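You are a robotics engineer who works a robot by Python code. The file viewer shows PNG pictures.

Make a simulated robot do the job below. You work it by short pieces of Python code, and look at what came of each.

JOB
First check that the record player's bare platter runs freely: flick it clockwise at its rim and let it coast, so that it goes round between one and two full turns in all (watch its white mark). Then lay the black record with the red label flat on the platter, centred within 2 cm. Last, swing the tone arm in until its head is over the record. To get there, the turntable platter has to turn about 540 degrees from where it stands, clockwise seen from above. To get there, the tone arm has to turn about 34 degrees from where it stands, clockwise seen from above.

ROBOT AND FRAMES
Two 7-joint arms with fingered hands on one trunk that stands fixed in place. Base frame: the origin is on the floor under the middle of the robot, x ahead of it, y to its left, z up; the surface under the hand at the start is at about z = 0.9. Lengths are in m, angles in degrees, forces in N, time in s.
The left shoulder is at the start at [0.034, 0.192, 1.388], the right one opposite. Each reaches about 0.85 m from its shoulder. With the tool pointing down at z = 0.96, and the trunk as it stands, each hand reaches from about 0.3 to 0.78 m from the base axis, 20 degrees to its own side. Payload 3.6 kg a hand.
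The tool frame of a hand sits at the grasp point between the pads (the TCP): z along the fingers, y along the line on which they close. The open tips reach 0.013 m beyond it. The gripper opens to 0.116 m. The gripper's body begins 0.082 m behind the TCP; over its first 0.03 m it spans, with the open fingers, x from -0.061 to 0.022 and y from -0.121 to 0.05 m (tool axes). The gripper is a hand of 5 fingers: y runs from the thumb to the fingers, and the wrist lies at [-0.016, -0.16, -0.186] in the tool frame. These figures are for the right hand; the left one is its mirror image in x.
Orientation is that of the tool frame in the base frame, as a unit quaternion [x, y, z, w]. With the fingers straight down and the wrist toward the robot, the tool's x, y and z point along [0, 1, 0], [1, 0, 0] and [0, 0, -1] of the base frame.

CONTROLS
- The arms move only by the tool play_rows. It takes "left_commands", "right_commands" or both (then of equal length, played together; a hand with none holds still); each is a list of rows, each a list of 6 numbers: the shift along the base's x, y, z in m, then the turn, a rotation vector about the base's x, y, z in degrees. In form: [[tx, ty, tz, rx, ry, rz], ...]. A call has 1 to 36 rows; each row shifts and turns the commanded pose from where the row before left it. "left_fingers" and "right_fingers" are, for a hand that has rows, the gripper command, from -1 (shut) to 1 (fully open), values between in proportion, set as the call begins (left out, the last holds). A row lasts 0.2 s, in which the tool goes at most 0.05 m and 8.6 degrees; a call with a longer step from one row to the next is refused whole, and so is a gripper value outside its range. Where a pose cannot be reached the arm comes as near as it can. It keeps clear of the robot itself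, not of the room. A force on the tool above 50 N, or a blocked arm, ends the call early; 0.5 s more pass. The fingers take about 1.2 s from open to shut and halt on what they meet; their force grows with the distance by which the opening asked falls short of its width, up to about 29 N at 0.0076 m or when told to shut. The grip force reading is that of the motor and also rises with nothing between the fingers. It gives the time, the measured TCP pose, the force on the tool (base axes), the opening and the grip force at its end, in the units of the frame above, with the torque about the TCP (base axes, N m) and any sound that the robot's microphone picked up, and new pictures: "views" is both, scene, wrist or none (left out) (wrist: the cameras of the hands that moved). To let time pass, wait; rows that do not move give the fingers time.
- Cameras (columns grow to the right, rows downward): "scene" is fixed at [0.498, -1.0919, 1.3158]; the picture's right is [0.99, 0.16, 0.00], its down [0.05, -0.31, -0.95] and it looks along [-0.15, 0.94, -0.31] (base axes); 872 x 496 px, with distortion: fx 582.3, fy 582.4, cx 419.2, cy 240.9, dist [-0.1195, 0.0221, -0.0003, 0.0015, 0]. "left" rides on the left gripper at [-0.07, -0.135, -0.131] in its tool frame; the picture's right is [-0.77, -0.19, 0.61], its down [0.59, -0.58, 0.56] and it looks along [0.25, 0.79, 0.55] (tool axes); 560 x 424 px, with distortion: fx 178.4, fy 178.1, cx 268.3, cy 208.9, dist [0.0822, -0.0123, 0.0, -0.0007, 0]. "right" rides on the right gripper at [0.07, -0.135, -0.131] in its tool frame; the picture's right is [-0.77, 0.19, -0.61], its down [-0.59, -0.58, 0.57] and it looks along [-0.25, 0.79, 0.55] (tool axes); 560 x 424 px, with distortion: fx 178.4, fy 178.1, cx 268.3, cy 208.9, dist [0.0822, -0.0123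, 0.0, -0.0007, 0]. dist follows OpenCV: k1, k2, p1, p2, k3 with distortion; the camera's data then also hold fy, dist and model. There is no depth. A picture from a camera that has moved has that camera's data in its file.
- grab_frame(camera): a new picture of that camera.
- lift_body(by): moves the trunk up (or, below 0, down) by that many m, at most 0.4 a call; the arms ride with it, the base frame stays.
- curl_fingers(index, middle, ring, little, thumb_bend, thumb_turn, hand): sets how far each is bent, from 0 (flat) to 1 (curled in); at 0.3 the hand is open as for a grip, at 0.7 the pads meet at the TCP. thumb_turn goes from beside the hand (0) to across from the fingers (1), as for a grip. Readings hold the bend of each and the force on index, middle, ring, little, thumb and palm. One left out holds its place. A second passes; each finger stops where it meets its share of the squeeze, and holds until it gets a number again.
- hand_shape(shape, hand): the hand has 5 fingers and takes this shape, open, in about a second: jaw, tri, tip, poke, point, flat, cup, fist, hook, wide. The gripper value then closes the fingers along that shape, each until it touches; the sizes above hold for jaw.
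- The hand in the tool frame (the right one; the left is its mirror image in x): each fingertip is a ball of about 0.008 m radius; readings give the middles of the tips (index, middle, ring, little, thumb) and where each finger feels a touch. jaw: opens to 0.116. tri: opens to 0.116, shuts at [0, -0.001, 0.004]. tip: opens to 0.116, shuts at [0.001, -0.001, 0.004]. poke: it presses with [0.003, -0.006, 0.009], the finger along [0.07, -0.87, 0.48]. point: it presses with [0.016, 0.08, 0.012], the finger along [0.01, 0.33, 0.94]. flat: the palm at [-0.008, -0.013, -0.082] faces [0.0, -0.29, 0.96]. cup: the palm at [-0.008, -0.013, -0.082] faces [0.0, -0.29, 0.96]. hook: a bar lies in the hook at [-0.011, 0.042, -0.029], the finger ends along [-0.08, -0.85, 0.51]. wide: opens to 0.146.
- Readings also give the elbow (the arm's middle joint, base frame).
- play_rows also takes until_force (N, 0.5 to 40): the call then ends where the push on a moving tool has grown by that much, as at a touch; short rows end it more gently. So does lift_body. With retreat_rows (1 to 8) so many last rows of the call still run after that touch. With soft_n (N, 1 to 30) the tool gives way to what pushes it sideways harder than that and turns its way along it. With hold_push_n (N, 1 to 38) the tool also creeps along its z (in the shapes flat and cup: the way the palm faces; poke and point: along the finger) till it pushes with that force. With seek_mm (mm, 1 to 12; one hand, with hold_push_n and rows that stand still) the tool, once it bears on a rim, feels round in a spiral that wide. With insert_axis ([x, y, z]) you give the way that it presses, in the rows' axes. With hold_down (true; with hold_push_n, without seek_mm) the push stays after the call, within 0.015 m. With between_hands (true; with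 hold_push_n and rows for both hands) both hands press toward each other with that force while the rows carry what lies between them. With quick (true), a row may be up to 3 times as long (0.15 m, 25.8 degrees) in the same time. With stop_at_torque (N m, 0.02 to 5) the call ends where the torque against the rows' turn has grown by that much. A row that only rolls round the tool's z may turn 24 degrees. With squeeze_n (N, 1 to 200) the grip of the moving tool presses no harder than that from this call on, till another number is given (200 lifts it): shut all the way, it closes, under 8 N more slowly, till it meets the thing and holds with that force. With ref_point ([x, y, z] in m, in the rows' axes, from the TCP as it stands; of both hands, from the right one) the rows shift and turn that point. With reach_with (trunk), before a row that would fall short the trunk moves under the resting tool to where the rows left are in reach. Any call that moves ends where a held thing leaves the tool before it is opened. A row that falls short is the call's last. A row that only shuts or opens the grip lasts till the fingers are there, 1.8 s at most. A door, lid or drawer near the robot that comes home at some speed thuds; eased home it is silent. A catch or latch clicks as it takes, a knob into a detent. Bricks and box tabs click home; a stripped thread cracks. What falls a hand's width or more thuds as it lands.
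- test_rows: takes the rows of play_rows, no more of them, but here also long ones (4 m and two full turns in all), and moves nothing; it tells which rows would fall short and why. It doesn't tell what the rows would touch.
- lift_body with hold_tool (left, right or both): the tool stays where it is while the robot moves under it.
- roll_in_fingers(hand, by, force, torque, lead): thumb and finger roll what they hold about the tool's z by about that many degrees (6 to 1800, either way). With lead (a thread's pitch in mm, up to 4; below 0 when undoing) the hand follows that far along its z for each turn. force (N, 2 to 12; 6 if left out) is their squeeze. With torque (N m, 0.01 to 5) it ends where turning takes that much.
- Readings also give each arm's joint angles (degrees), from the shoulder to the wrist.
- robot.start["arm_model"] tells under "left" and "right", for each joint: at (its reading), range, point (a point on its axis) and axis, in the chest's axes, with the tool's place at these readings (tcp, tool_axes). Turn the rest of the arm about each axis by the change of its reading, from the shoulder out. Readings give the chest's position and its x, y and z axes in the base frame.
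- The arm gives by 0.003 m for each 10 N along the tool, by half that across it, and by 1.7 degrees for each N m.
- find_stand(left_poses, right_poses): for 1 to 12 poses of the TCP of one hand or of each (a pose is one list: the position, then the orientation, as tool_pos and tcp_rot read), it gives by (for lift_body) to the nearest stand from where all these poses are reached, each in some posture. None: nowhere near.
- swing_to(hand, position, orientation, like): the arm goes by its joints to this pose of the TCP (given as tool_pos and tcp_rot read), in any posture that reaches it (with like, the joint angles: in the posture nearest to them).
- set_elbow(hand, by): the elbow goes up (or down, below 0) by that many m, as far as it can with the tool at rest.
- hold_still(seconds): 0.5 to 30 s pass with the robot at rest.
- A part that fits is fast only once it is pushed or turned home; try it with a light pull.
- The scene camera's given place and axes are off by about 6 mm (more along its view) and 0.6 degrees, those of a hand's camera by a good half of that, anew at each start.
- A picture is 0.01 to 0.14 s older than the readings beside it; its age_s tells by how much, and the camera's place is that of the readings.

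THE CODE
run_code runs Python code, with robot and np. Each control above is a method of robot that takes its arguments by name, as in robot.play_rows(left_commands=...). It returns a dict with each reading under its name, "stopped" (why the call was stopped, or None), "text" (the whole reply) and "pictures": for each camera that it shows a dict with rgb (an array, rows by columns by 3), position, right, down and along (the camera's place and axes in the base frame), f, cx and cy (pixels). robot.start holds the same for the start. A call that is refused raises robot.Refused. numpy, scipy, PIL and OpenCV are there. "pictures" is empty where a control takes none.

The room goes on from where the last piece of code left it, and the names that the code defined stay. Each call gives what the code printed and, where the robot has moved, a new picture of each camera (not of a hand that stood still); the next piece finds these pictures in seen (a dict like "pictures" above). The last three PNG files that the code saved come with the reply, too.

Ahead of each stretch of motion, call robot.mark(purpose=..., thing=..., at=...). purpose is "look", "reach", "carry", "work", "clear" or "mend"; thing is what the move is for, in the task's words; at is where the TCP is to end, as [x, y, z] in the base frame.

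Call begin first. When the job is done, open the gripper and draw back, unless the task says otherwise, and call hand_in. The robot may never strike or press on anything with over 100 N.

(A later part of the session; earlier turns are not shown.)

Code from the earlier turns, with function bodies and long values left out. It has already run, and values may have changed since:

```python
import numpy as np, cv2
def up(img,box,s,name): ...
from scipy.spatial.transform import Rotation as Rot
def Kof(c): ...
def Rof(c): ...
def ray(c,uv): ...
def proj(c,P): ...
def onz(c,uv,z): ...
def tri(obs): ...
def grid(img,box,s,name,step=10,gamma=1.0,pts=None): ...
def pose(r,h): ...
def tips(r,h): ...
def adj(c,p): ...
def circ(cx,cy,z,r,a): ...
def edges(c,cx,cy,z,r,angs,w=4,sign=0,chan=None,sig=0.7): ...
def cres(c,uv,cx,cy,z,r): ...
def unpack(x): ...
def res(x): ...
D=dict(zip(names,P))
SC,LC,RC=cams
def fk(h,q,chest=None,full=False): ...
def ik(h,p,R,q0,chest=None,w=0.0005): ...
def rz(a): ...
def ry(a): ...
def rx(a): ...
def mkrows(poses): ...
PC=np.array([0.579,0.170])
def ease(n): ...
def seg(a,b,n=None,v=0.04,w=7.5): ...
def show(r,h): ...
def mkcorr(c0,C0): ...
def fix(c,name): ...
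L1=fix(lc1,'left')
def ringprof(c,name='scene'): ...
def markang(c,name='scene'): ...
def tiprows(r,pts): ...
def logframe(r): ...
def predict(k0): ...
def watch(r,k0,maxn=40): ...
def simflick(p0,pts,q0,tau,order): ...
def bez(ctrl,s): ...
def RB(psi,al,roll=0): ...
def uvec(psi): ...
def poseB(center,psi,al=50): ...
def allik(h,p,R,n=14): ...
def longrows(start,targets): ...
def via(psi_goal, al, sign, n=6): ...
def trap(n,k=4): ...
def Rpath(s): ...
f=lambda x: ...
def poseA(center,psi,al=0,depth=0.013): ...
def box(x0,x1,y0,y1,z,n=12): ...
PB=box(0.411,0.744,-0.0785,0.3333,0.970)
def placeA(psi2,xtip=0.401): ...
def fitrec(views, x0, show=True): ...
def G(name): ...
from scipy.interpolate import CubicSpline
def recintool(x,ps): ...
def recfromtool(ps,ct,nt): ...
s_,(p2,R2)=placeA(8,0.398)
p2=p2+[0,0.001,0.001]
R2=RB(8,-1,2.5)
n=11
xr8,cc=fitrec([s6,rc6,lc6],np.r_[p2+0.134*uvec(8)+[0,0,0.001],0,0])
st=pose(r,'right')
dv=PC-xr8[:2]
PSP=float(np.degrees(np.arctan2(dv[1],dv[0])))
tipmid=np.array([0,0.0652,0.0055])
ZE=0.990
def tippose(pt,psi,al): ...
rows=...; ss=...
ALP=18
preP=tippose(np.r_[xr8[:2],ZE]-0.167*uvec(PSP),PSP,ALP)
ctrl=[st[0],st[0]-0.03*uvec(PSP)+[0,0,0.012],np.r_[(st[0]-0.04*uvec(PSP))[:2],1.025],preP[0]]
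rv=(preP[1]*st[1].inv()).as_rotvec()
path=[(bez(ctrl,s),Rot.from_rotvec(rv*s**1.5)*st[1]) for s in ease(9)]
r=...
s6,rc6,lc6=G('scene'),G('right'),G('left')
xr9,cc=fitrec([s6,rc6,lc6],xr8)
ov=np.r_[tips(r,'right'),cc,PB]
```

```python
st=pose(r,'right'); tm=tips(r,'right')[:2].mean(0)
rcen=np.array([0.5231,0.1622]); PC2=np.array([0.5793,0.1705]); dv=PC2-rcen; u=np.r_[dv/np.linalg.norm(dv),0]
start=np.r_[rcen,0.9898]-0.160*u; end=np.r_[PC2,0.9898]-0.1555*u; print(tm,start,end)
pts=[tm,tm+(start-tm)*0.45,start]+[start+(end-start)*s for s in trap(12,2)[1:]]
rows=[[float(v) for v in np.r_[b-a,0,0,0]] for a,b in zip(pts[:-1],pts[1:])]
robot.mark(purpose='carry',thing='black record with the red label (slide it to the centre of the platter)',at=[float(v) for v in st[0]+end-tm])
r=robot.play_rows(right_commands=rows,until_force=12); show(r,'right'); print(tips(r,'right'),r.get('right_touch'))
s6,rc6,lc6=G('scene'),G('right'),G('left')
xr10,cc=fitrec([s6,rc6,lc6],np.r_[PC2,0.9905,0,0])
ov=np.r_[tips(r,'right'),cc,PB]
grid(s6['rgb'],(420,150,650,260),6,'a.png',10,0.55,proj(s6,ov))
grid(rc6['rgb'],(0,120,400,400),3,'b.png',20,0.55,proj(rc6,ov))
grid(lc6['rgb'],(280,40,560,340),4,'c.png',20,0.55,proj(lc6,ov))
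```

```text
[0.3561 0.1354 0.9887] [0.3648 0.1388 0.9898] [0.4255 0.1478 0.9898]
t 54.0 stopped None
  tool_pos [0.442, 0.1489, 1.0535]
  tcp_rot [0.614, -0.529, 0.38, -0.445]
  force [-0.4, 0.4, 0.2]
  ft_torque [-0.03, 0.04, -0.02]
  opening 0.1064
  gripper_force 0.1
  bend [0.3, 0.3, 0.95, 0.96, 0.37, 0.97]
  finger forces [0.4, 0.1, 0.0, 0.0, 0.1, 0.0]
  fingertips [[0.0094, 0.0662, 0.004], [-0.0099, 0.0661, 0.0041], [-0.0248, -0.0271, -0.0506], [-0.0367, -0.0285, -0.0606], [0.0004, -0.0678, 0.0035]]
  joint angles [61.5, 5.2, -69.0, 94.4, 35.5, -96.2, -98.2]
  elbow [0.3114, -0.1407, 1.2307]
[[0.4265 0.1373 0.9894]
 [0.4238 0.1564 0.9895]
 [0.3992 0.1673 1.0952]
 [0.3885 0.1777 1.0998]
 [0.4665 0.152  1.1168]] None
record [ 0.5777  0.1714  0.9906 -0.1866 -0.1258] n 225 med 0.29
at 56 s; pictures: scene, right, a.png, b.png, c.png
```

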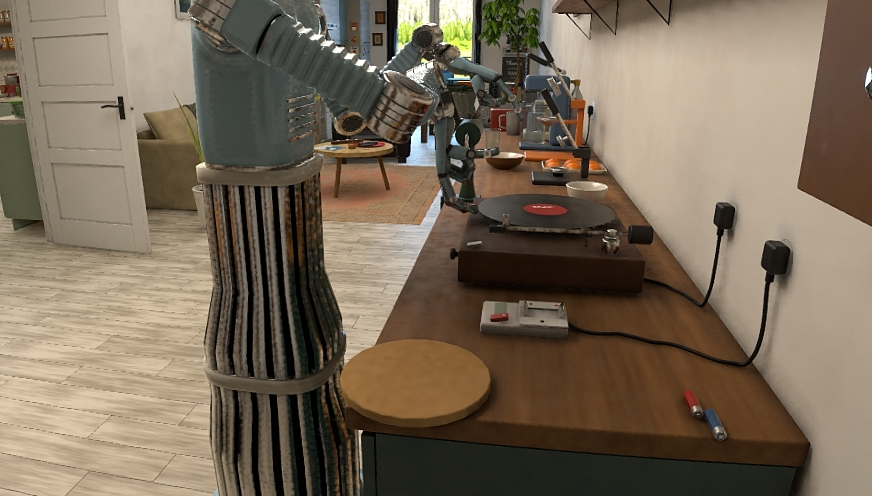

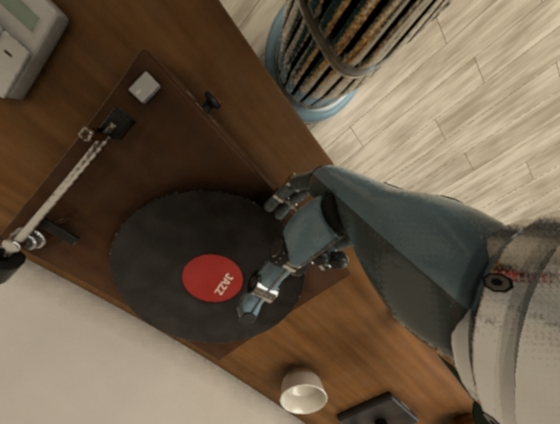

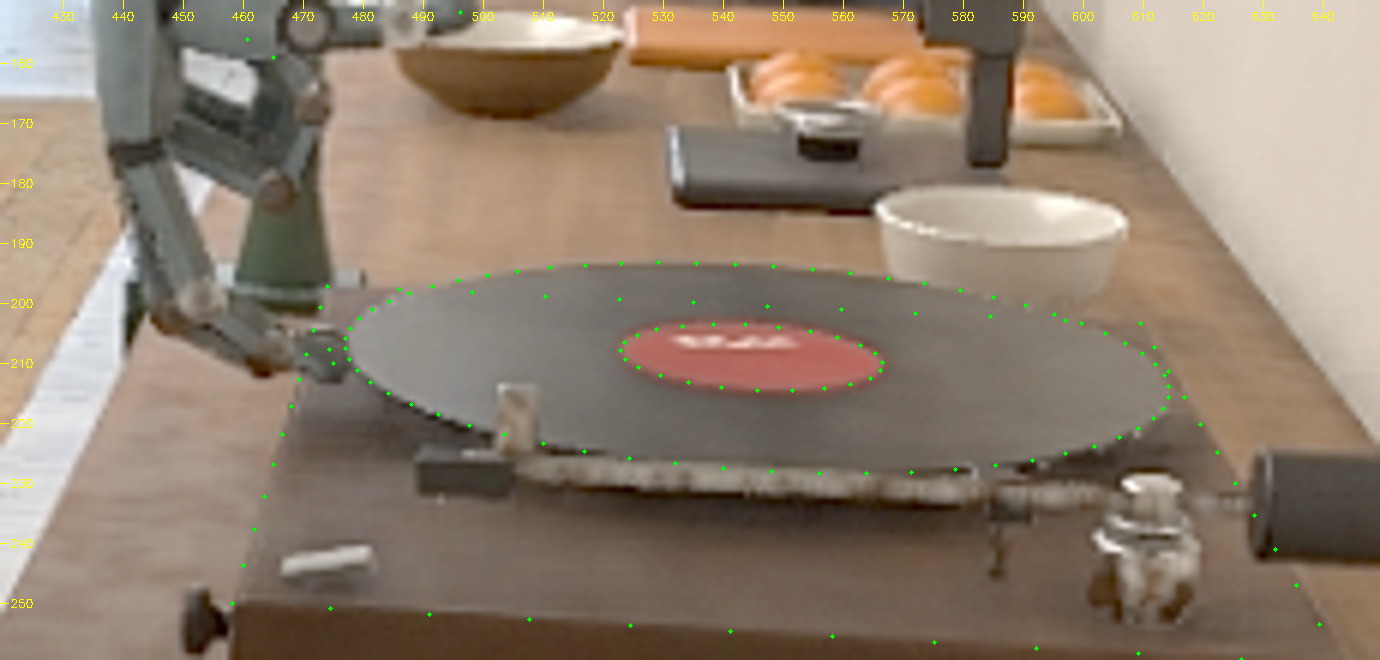

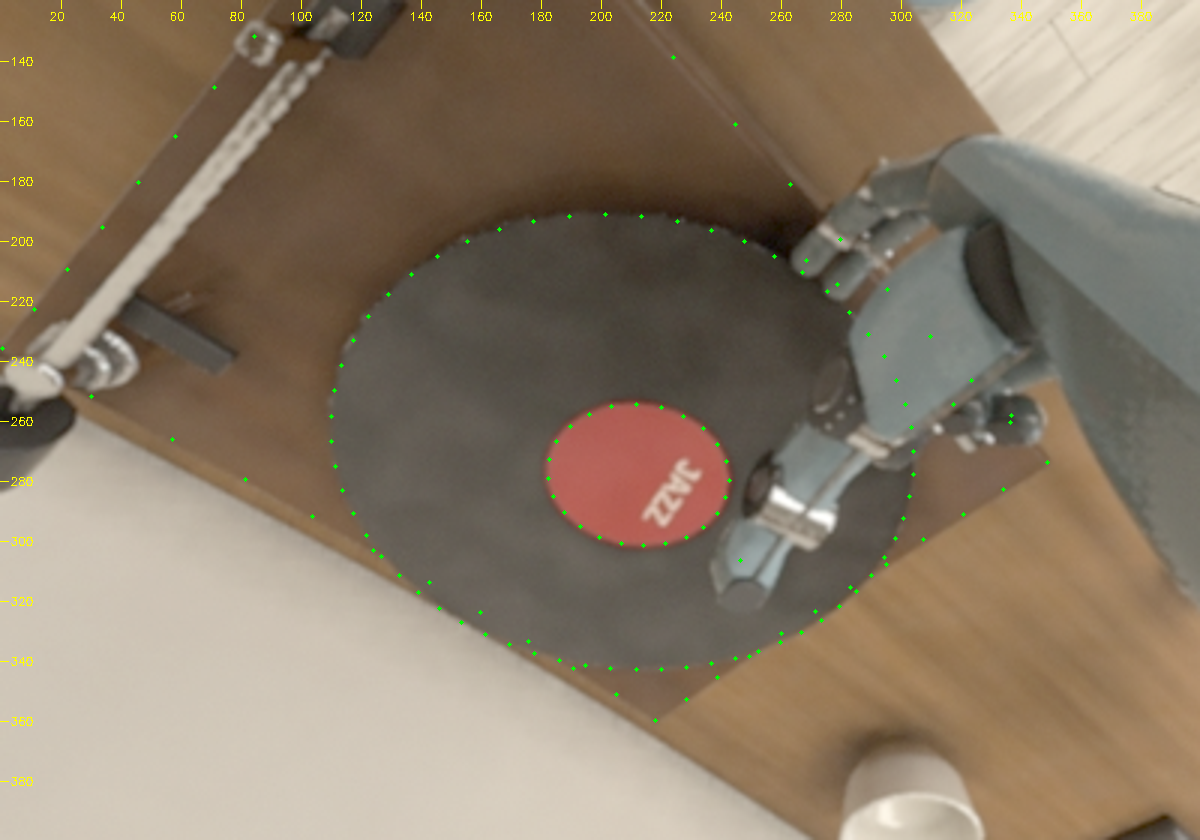

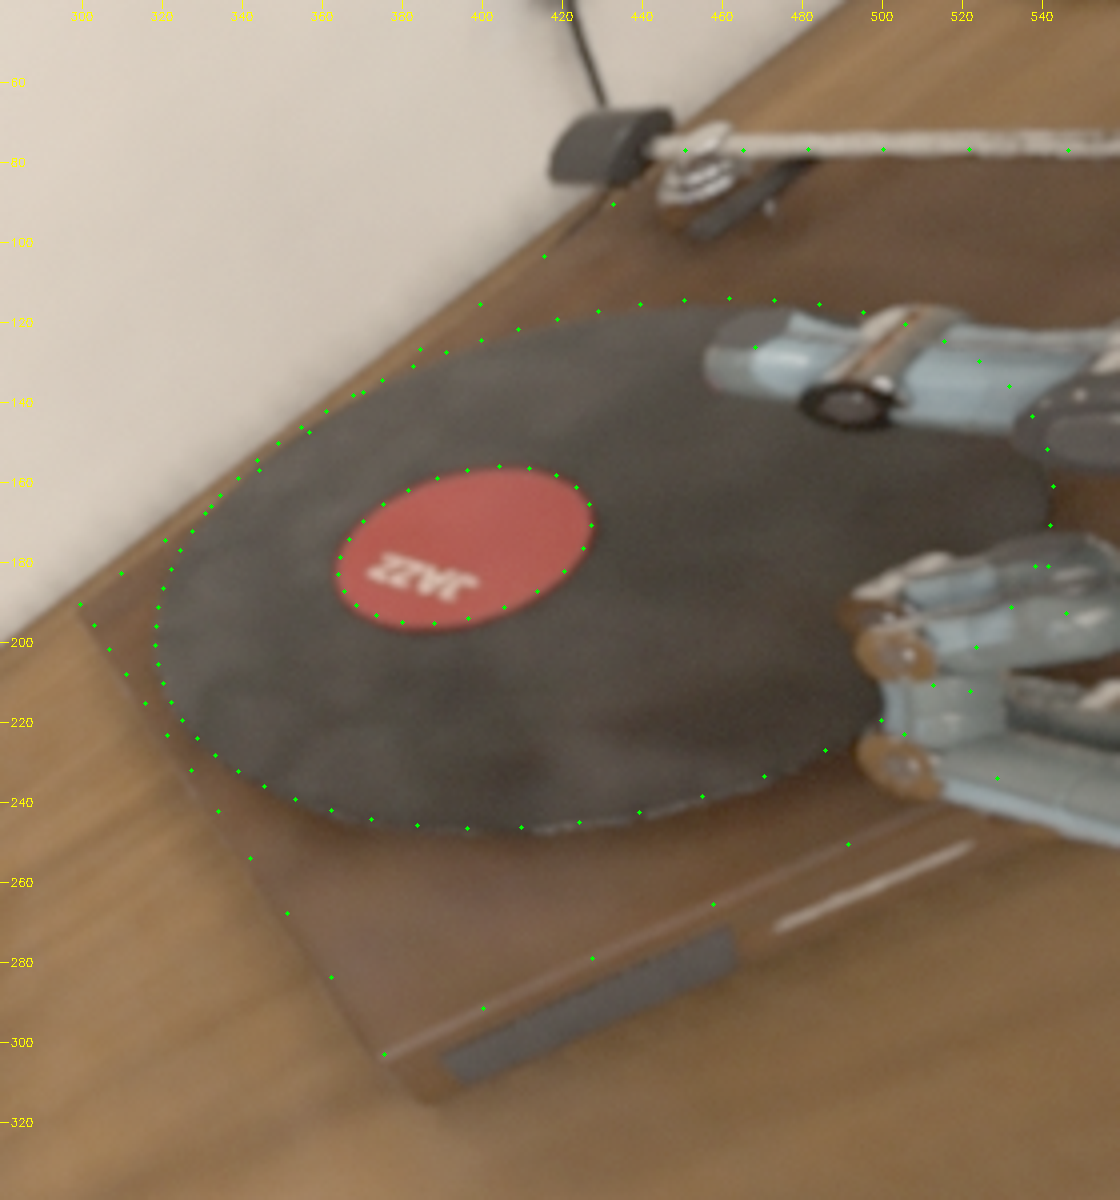

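```python
grid(rc6['rgb'],(0,90,160,280),7,'a.png',10,0.55,proj(rc6,[D['lift'],D['pivot'],D['head']]))
post,e=tri([(SC,(505.7,214.2)),(LC,(440.5,230.5)),(L1,(462,12.5)),(rc6,(85.5,134))]); print(post,e)
piv,e=tri([(SC,(611,230)),(LC,(358,178)),(RC,(122,177)),(lc6,(452,75))]); print(piv,e)
tipM=np.array(r['right_fingertips'][1])
def midpose(pt,psi,al):
    R=RB(psi,al); return np.array(pt)-R.apply(tipM),R
Lp=np.linalg.norm(post[:2]-piv[:2]); a0=np.degrees(np.arctan2(*(post-piv)[[1,0]]))%360; print(Lp,a0)
ZP=1.022
def sweep(th,gap=0.0,al=12):
    c=circ(piv[0],piv[1],ZP,Lp,[a0-th])[0]; psi=-0.5*max(th,0)
    return midpose(c+0.009*uvec(psi)-(0.013+gap)*uvec(psi+90),psi,al)
st=pose(r,'right'); t0=tips(r,'right')[1]
pre=sweep(0,0.008); tpre=pre[0]+pre[1].apply(tipM)
W=np.array([t0,t0+[-0.008,-0.004,0.012],[0.425,0.10,1.024],[0.44,0.0,1.026],[0.458,-0.056,1.025],tpre+[-0.018,-0.003,0.001],tpre])
Wpsi=[PSP,PSP,7,4,1,0,0]; Wal=[18,17,12,8,10,11,12]
d=np.r_[0,np.cumsum(np.linalg.norm(np.diff(W,axis=0),axis=1))]
cs=CubicSpline(d,np.c_[W,Wpsi,Wal],bc_type='natural')
V=cs(ease(16)*d[-1]); print(V)
pathT=[st]+[midpose(v[:3],v[3],v[4]) for v in V[1:]]
rowsT=mkrows(pathT)
print(robot.test_rows(right_commands=rowsT+mkrows([pathT[-1]]+[sweep(t) for t in np.linspace(0,34,10)]))['text'])
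q=np.array(r['right_joint angles'])
for p_,R_ in pathT[::2]+[sweep(17),sweep(34)]:
    q,e,er=ik('right',p_,R_,q); print(np.round(q),round(e,4))
```

```text
[ 0.4939 -0.0405  1.0317] [array([-0.1,  0.3]), array([-0.7, -0.3]), array([ 1.7, -2. ]), array([1.3, 0.9])]
[ 0.6902 -0.0376  1.0112] [array([1.1, 0.2]), array([-0.9,  0.4]), array([-0.5, -0.2]), array([ 2.5, -1. ])]
0.19631784908771793 180.8500554328638
[[ 0.4238  0.1564  0.9895  8.762  18.    ]
 [ 0.4221  0.1559  0.9918  8.7714 17.8277]
 [ 0.4177  0.1539  0.9982  8.781  17.304 ]
 [ 0.4136  0.1479  1.0072  8.6505 16.3447]
 [ 0.4145  0.1339  1.0158  8.1847 14.8515]
 [ 0.4211  0.1117  1.0221  7.3966 12.9283]
 [ 0.4291  0.0858  1.0257  6.5642 10.9332]
 [ 0.4345  0.0601  1.0271  5.8647  9.2651]
 [ 0.4376  0.0342  1.0269  5.1675  8.1966]
 [ 0.4395  0.0073  1.0261  4.2835  7.9262]
 [ 0.4419 -0.0207  1.0258  3.0858  8.4857]
 [ 0.4487 -0.0445  1.0256  1.7999  9.4133]
 [ 0.4626 -0.0591  1.0247  0.7285 10.1876]
 [ 0.4795 -0.0643  1.0234  0.0973 10.7764]
 [ 0.4925 -0.0638  1.0225 -0.0461 11.3876]
 [ 0.5003 -0.0622  1.0221 -0.0172 11.8417]
 [ 0.5029 -0.0615  1.022   0.     12.    ]]
every row is in reach
right fingertips at the last pose, as now bent (base frame): [[0.524, 0.037, 1.023], [0.53, 0.055, 1.023], [0.501, 0.08, 1.125], [0.497, 0.094, 1.129], [0.553, 0.039, 1.154]]
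[ 61.   5. -69.  94.  35. -96. -98.] 0.0
[ 61.   6. -69.  97.  35. -98. -97.] 0.0
[  61.    9.  -69.  105.   33. -101.  -94.] 0.0
[  59.   17.  -70.  114.   30. -102.  -93.] 0.0
[  56.   26.  -70.  122.   28. -101.  -92.] 0.0
[ 53.  35. -68. 127.  29. -99. -93.] 0.0
[ 52.  42. -65. 126.  33. -95. -96.] 0.0
[  54.   41.  -63.  119.   36.  -91. -100.] 0.0
[  55.   41.  -62.  116.   37.  -90. -102.] 0.0
[ 59.  26. -64. 105.  34. -98. -92.] 0.0
[  64.   13.  -64.   87.   33. -100.  -87.] 0.0
at 58 s; pictures: scene, a.png
```

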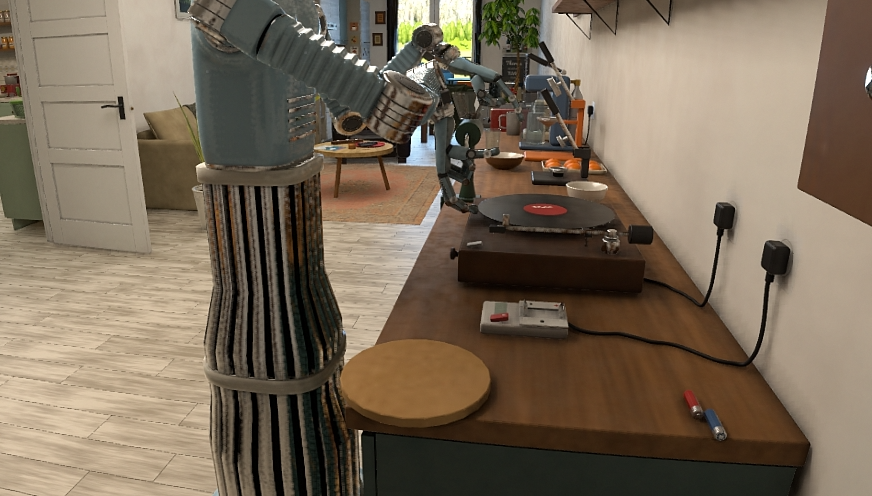

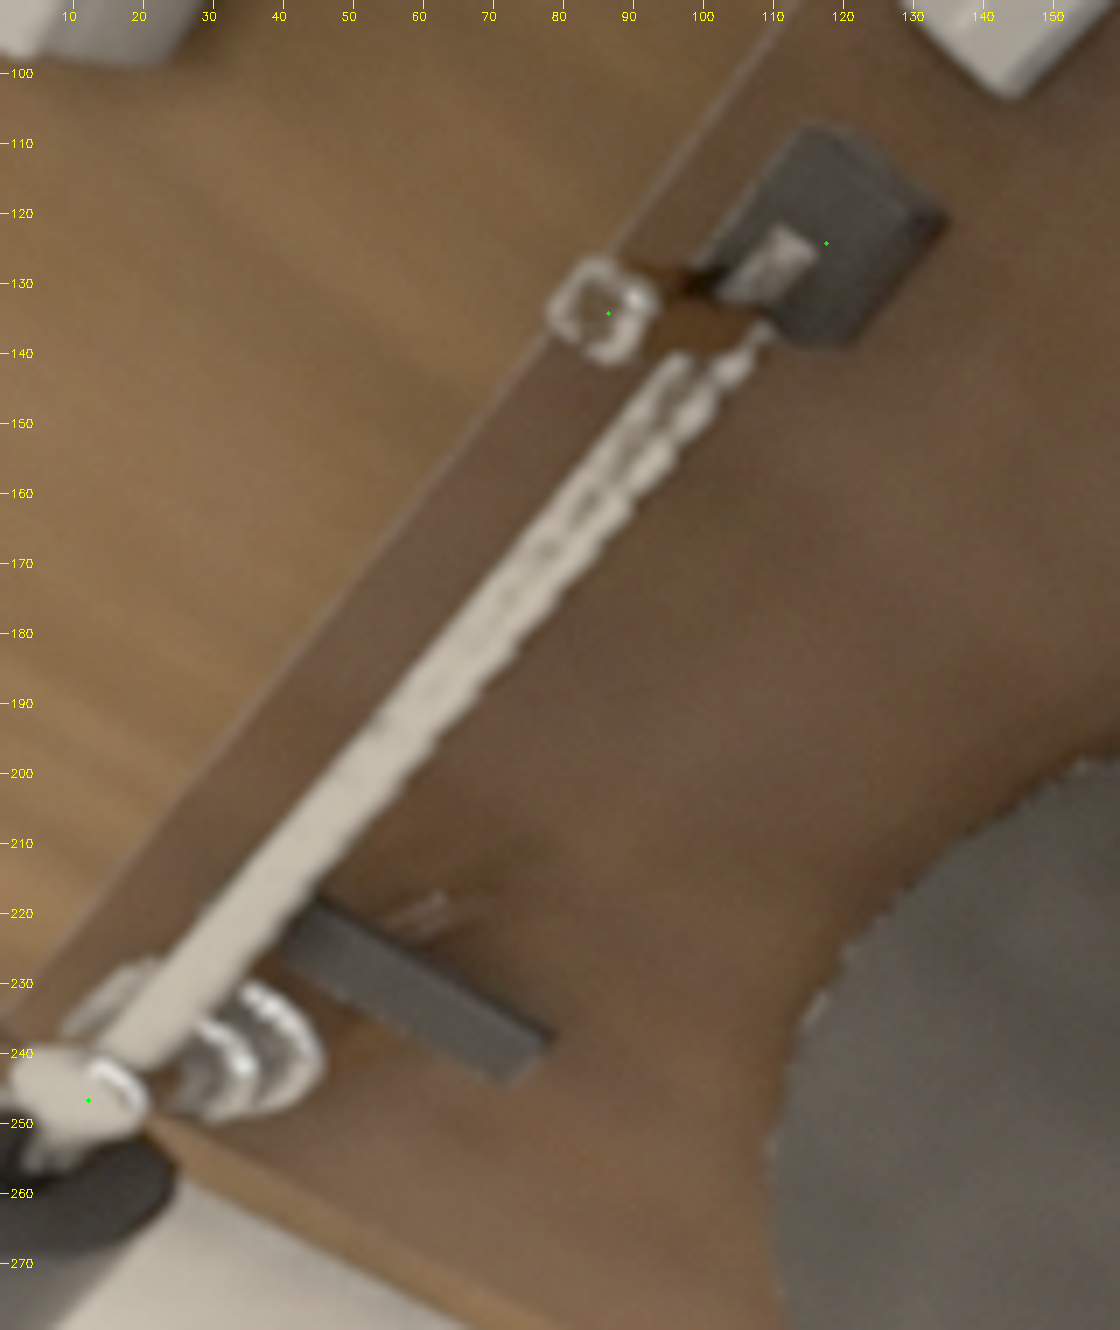

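```python
piv=np.array([0.689,-0.0392,1.012]); post=np.array([0.4937,-0.0405,1.032])
Lp=np.linalg.norm(post[:2]-piv[:2]); a0=np.degrees(np.arctan2(*(post-piv)[[1,0]]))%360
pre=sweep(0,0.007); tpre=pre[0]+pre[1].apply(tipM)
W=np.array([t0,t0+[-0.011,-0.003,0.008],[0.422,0.10,1.024],[0.44,0.0,1.027],[0.458,-0.056,1.026],tpre+[-0.018,-0.003,0.001],tpre])
d=np.r_[0,np.cumsum(np.linalg.norm(np.diff(W,axis=0),axis=1))]
cs=CubicSpline(d,np.c_[W,Wpsi,Wal],bc_type='natural')
V=cs(ease(15)*d[-1])
pathT=[st]+[midpose(v[:3],v[3],v[4]) for v in V[1:]]
robot.mark(purpose='reach',thing='tone arm',at=[float(v) for v in pre[0]])
r=robot.play_rows(right_commands=mkrows(pathT)); show(r,'right'); print(tips(r,'right'))
s7,rc7=G('scene'),G('right')
ov=np.r_[tips(r,'right'),[post,piv,D['head']]]
grid(s7['rgb'],(440,150,670,270),6,'a.png',10,0.55,proj(s7,ov))
grid(rc7['rgb'],(200,160,360,300),8,'b.png',10,0.55,proj(rc7,ov))
```

```text
t 62.5 stopped None
  tool_pos [0.5113, -0.0693, 1.0876]
  tcp_rot [0.549, -0.548, 0.448, -0.444]
  force [-0.8, -0.7, 1.0]
  ft_torque [0.05, -0.01, -0.02]
  opening 0.1064
  gripper_force 0.0
  bend [0.3, 0.3, 0.95, 0.96, 0.37, 0.97]
  finger forces [0.0, 0.1, 0.0, 0.0, 0.0, 0.0]
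  fingertips [[0.0094, 0.0662, 0.004], [-0.0099, 0.0661, 0.0041], [-0.0248, -0.0271, -0.0506], [-0.0367, -0.0285, -0.0606], [0.0004, -0.0678, 0.0035]]
  joint angles [62.7, 43.6, -71.8, 116.6, 41.1, -85.4, -94.3]
  elbow [0.3038, -0.3354, 1.3016]
[[ 0.5017 -0.079   1.022 ]
 [ 0.5019 -0.0597  1.022 ]
 [ 0.4674 -0.0442  1.1243]
 [ 0.4579 -0.0323  1.1277]
 [ 0.5286 -0.0694  1.1533]]
at 64 s; pictures: scene, right, a.png, b.png
```

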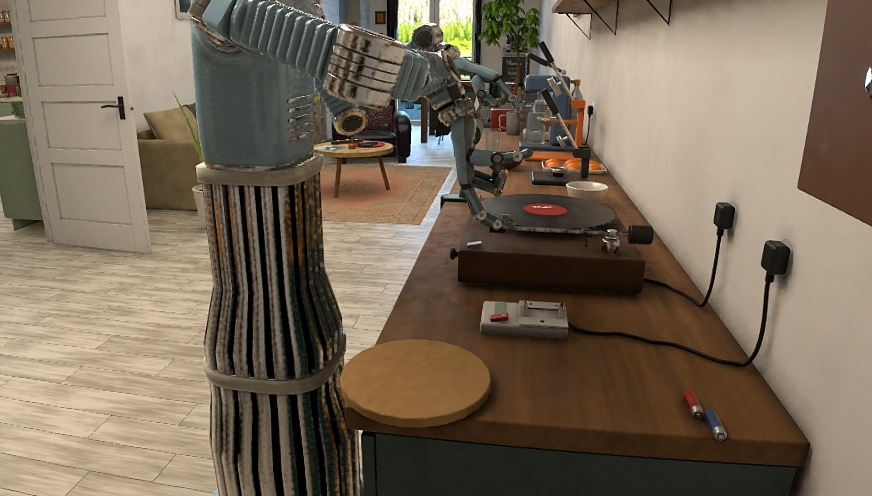

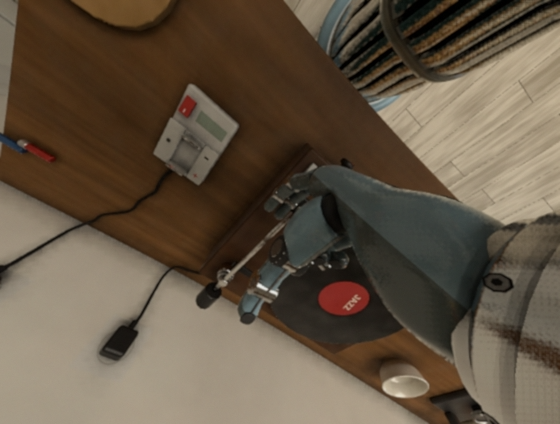

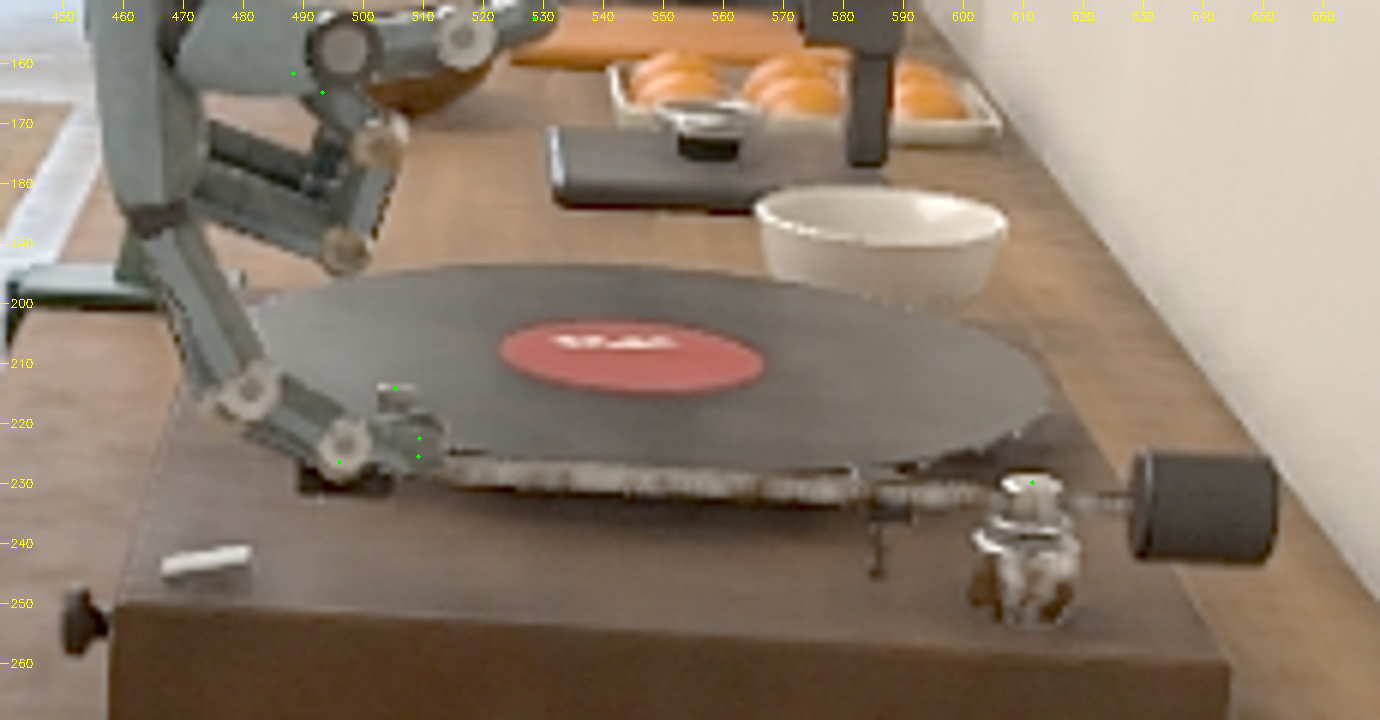

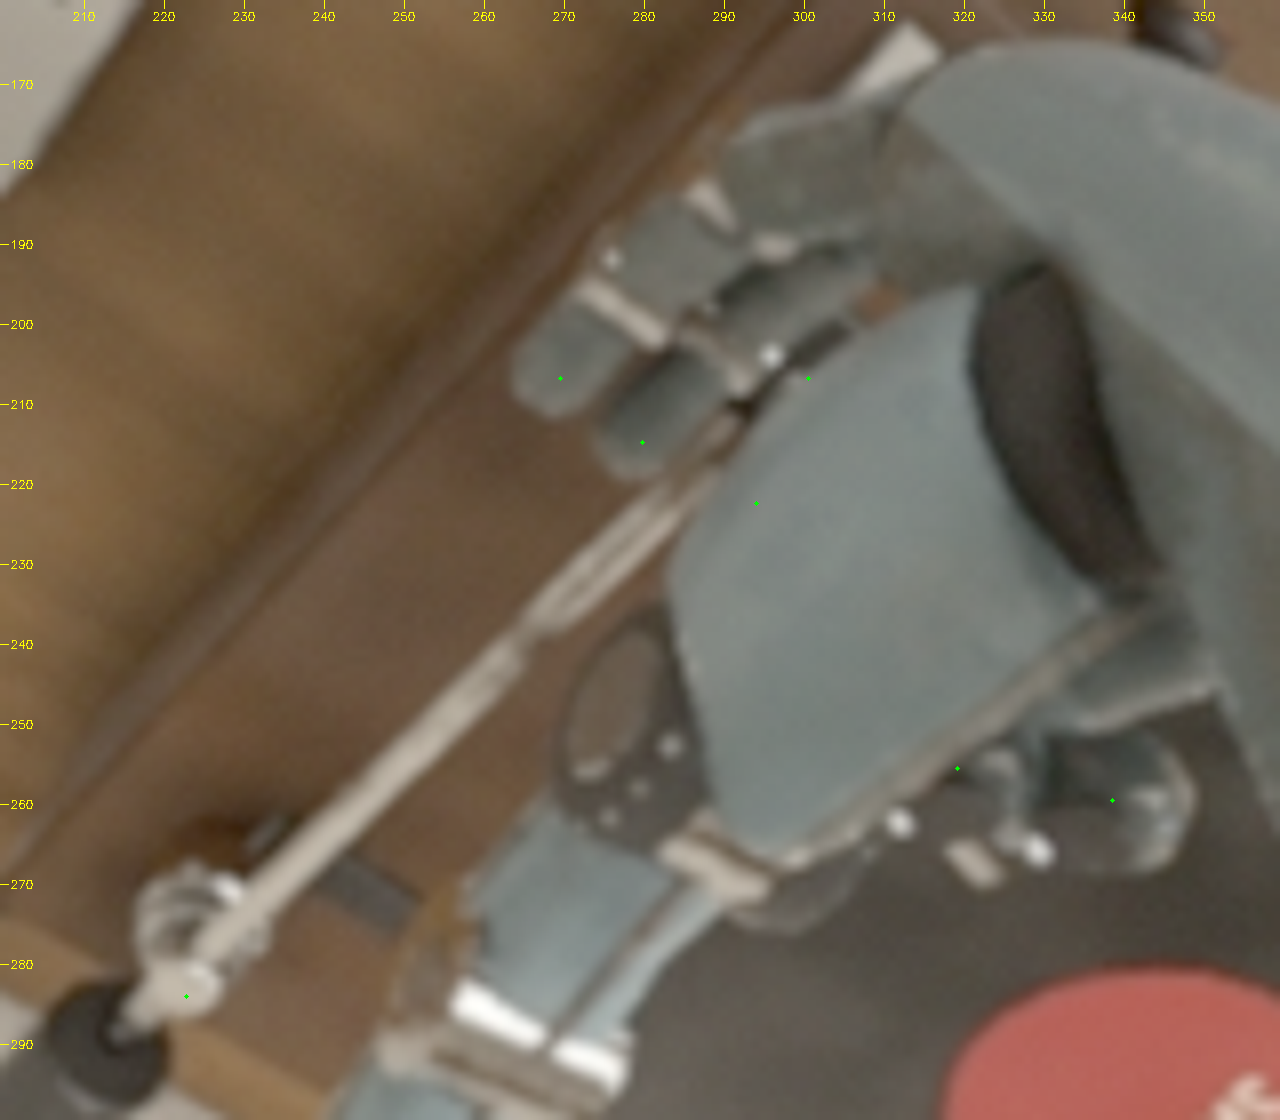

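```python
ZP=1.0225
st=pose(r,'right')
ths=trap(22,3)[1:]*34
path=[st,sweep(0,0.003),sweep(0,0.0)]+[sweep(t) for t in ths]
robot.mark(purpose='work',thing='swing the tone arm in over the record',at=[float(v) for v in path[-1][0]])
r=robot.play_rows(right_commands=mkrows(path),until_force=6); show(r,'right'); print(tips(r,'right')); print([l for l in r['text'].split('\n') if 'sound' in l or 'touch' in l])
s8,rc8,lc8=G('scene'),G('right'),G('left')
def armpts(th):
    return np.r_[np.concatenate([circ(piv[0],piv[1],1.005,L,[a0-th]) for L in (-0.052,0.03,0.06,0.09,0.12,0.15,0.18,0.2115)]),circ(piv[0],piv[1],1.032,Lp,[a0-th])]
ov=np.r_[tips(r,'right'),armpts(34)]
grid(s8['rgb'],(440,150,670,270),6,'a.png',10,0.55,proj(s8,ov))
grid(rc8['rgb'],(150,160,380,330),6,'b.png',10,0.55,proj(rc8,ov))
grid(lc8['rgb'],(300,40,560,280),5,'c.png',10,0.55,proj(lc8,ov))
```

```text
t 70.5 stopped None
  tool_pos [0.5373, 0.0418, 1.0881]
  tcp_rot [-0.467, 0.621, -0.504, 0.376]
  force [0.6, 0.5, -0.4]
  ft_torque [0.02, 0.0, -0.01]
  opening 0.1064
  gripper_force 0.0
  bend [0.3, 0.3, 0.95, 0.96, 0.37, 0.97]
  finger forces [0.0, 0.1, 0.0, 0.0, 0.0, 0.1]
  fingertips [[0.0094, 0.0662, 0.004], [-0.0099, 0.0661, 0.0041], [-0.0248, -0.0271, -0.0506], [-0.0367, -0.0285, -0.0606], [0.0004, -0.0678, 0.0035]]
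  joint angles [70.9, 16.0, -71.3, 88.2, 41.1, -95.2, -81.8]
  elbow [0.3372, -0.1819, 1.2911]
[[0.5251 0.0353 1.0226]
 [0.5306 0.0538 1.0226]
 [0.5022 0.078  1.1251]
 [0.4964 0.0921 1.1285]
 [0.5541 0.0367 1.1537]]
[]
at 72 s; pictures: scene, right, a.png, b.png, c.png
```

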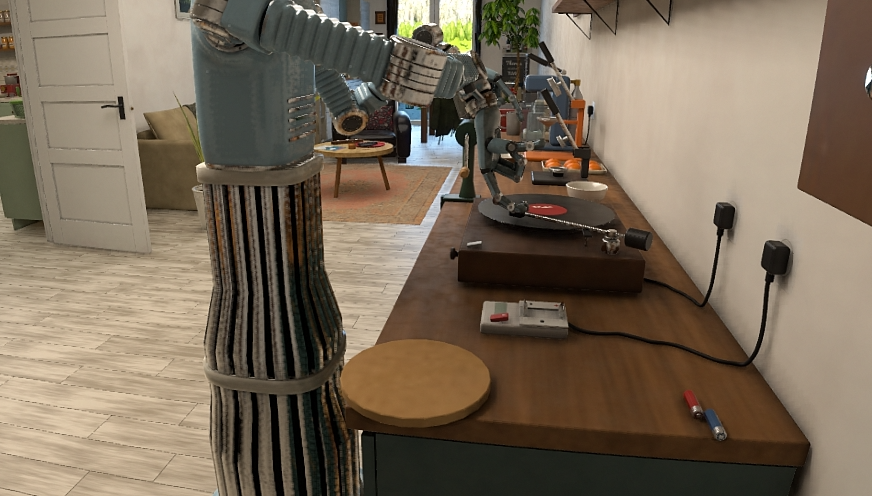

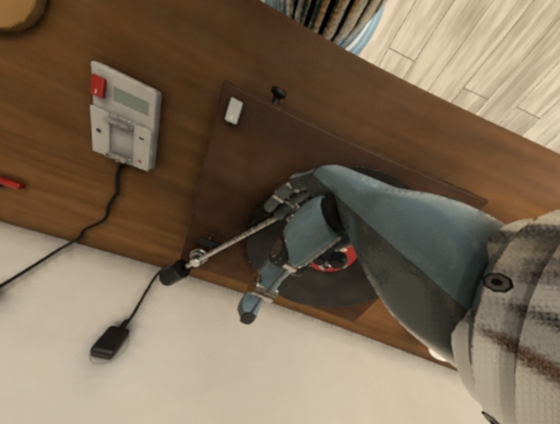

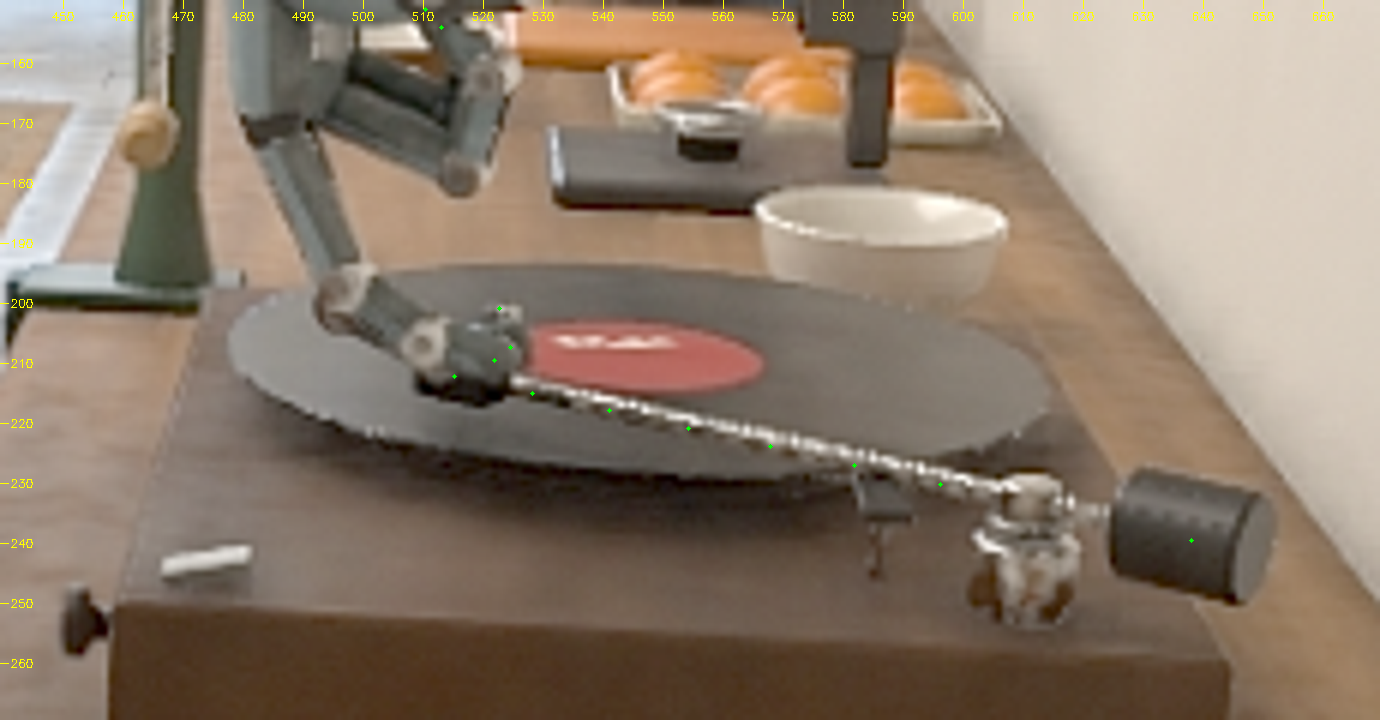

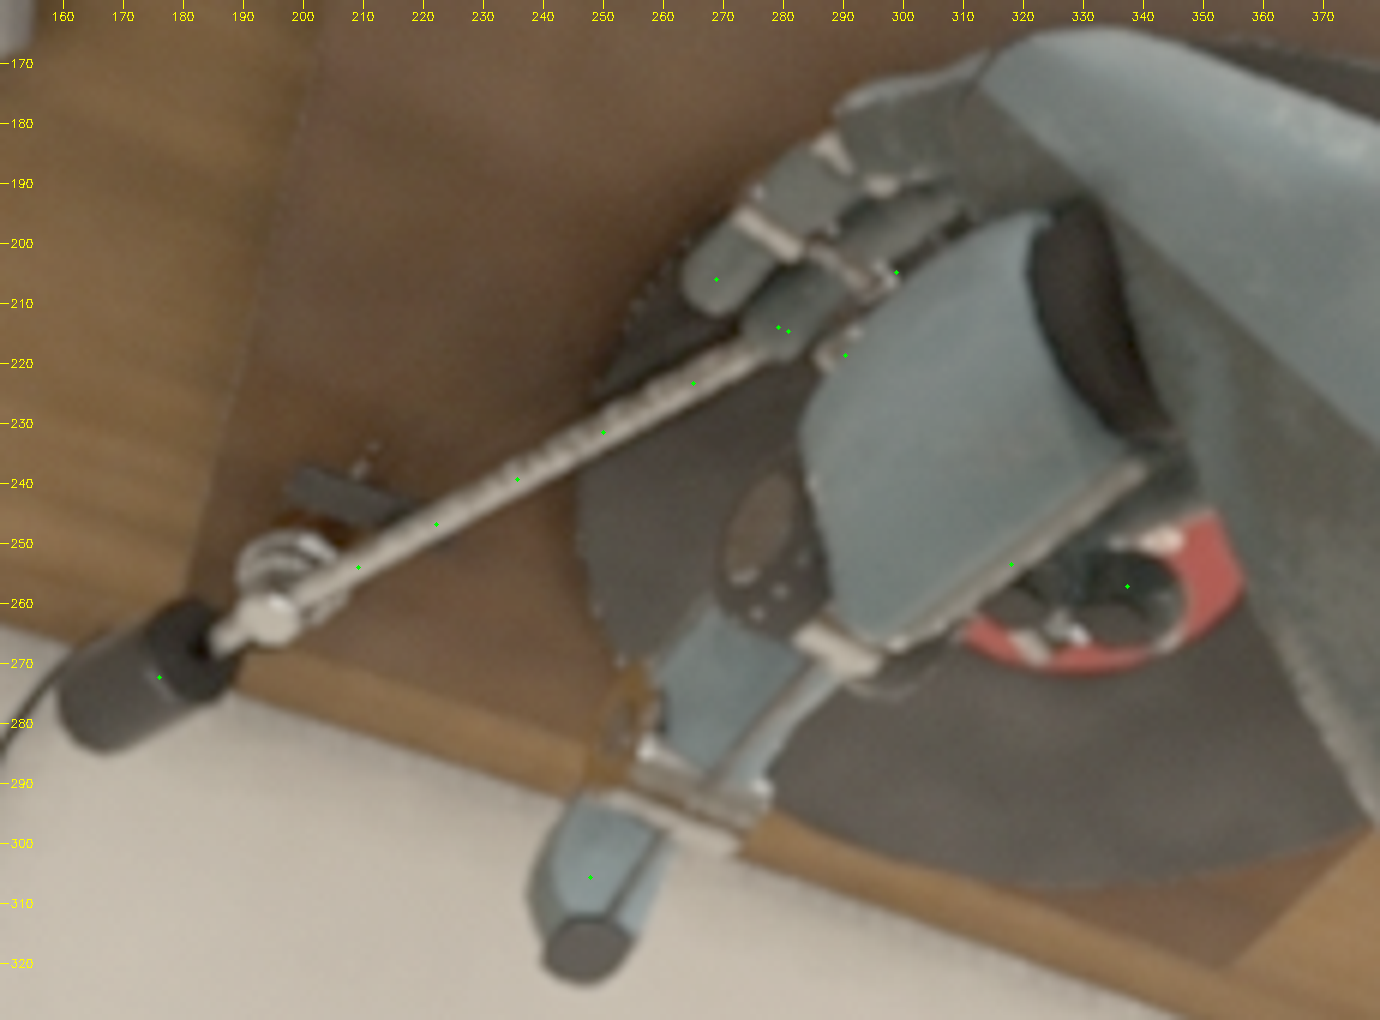

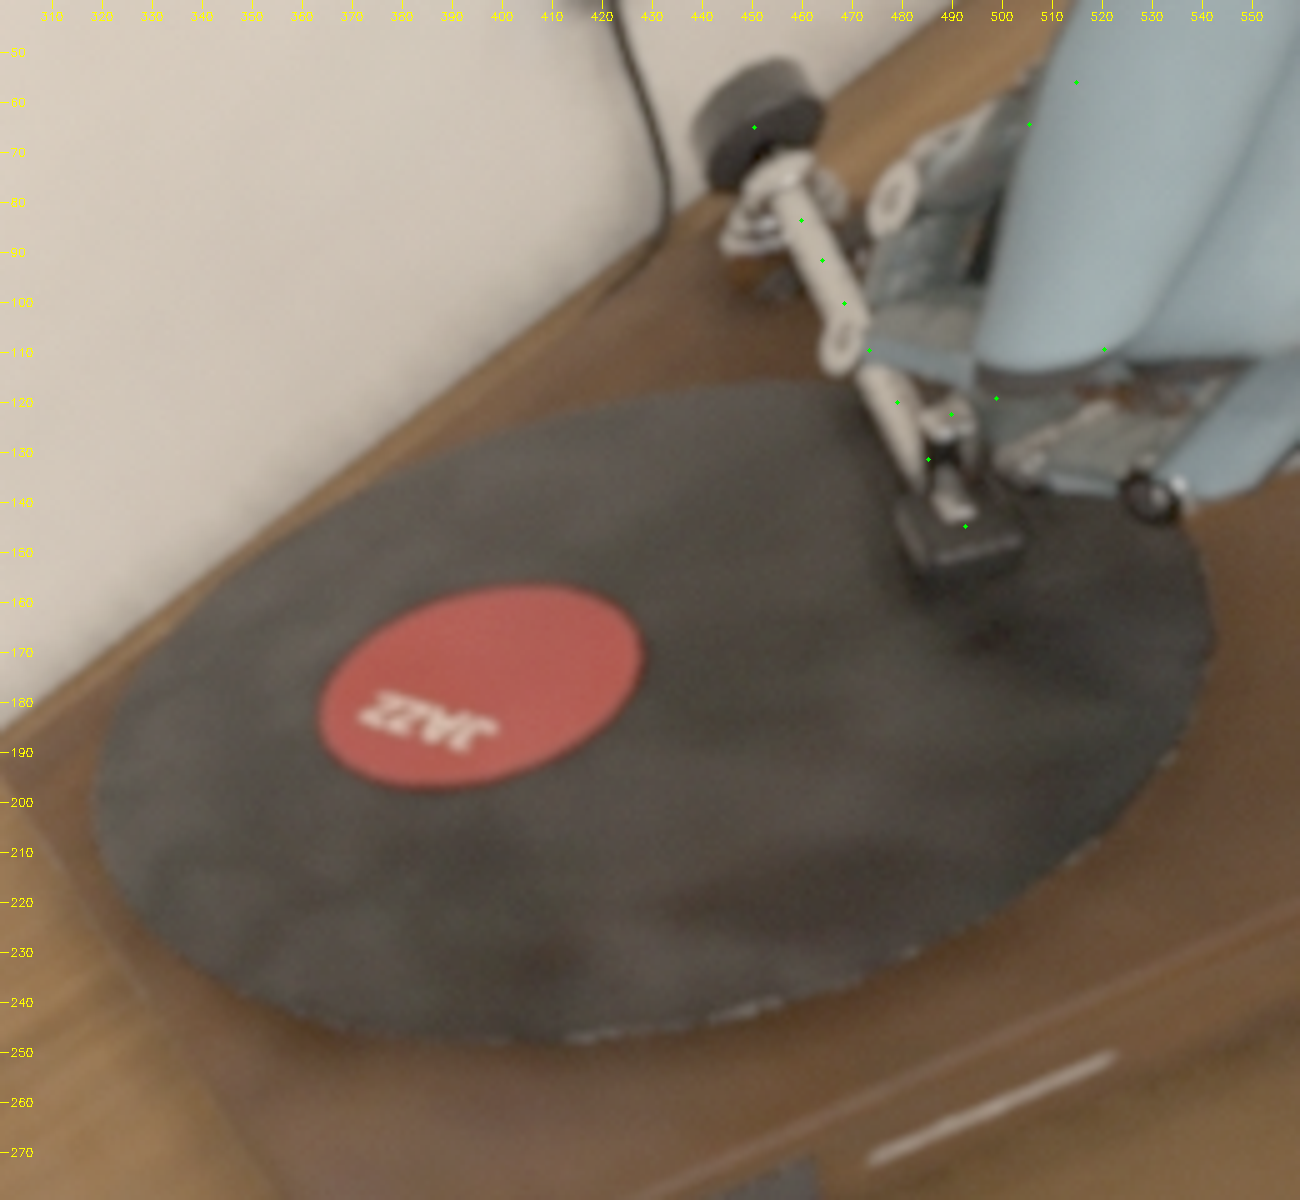

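```python
st=pose(r,'right'); t0=tips(r,'right')[1]
ctrl=[t0,t0+[-0.012,-0.045,0.015],[0.50,-0.12,1.11],[0.45,-0.28,1.11]]
ss=ease(14)
path=[st]+[midpose(bez(ctrl,s),-17*(1-s)-5*s,12) for s in ss[1:]]
rows=mkrows(path); t=robot.test_rows(right_commands=rows)['text']; print(t, np.linalg.norm(np.array(rows)[:,:3],axis=1).max())
if 'every row' in t:
    robot.mark(purpose='clear',thing='tone arm and record player',at=[float(v) for v in path[-1][0]])
    r=robot.play_rows(right_commands=rows); show(r,'right')
    r=robot.hand_shape(shape='jaw',hand='left'); show(r,'left')
    s9,rc9,lc9=G('scene'),G('right'),G('left')
    xr11,cc=fitrec([s9,rc9,lc9],xr10); print('off centre',np.linalg.norm(xr11[:2]-PC))
    ov=np.r_[armpts(34),cc,PB]
    grid(s9['rgb'],(440,170,670,300),6,'a.png',10,0.55,proj(s9,ov))
    grid(lc9['rgb'],(280,30,560,330),4,'b.png',20,0.55,proj(lc9,ov))
```

```text
every row is in reach
right fingertips at the last pose, as now bent (base frame): [[0.449, -0.299, 1.111], [0.45, -0.28, 1.111], [0.418, -0.262, 1.214], [0.41, -0.25, 1.217], [0.476, -0.293, 1.242]] 0.04445616481979686
t 78.0 stopped None
  tool_pos [0.4592, -0.2909, 1.1761]
  tcp_rot [-0.518, 0.578, -0.465, 0.425]
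  force [-0.4, 0.1, 0.9]
  ft_torque [0.01, -0.02, 0.02]
  opening 0.1064
  gripper_force 0.0
  bend [0.3, 0.3, 0.95, 0.96, 0.37, 0.97]
  finger forces [0.1, 0.0, 0.0, 0.0, 0.0, 0.1]
  fingertips [[0.0094, 0.0662, 0.004], [-0.0099, 0.0661, 0.0041], [-0.0248, -0.0271, -0.0506], [-0.0367, -0.0285, -0.0606], [0.0004, -0.0678, 0.0035]]
  joint angles [48.7, 90.4, -52.0, 135.3, 60.8, -69.0, -109.0]
  elbow [0.1365, -0.4863, 1.4121]
t 79.3 stopped None
  tool_pos [0.44, 0.3756, 1.1709]
  tcp_rot [0.707, 0.707, -0.001, 0.001]
  force [0.9, 0.8, 0.2]
  ft_torque [0.01, 0.0, 0.01]
  opening 0.103
  gripper_force 0.0
  bend [0.3, 0.38, 0.39, 0.4, 0.36, 0.97]
  finger forces [0.0, 0.0, 0.0, 0.0, 0.0, 0.0]
  fingertips [[-0.009, 0.0671, 0.0042], [0.0102, 0.0535, 0.0069], [0.0284, 0.0538, 0.0041], [0.0451, 0.0525, -0.0089], [-0.0014, -0.0621, 0.0055]]
  joint angles [3.1, 44.2, 26.1, 125.9, 48.3, -87.0, 9.6]
  elbow [0.0608, 0.4171, 1.1668]
record [ 0.5773  0.173   0.9901 -0.0206 -0.2941] n 200 med 0.31
off centre 0.00348215575036901
at 81 s; pictures: scene, right, left, a.png, b.png
```

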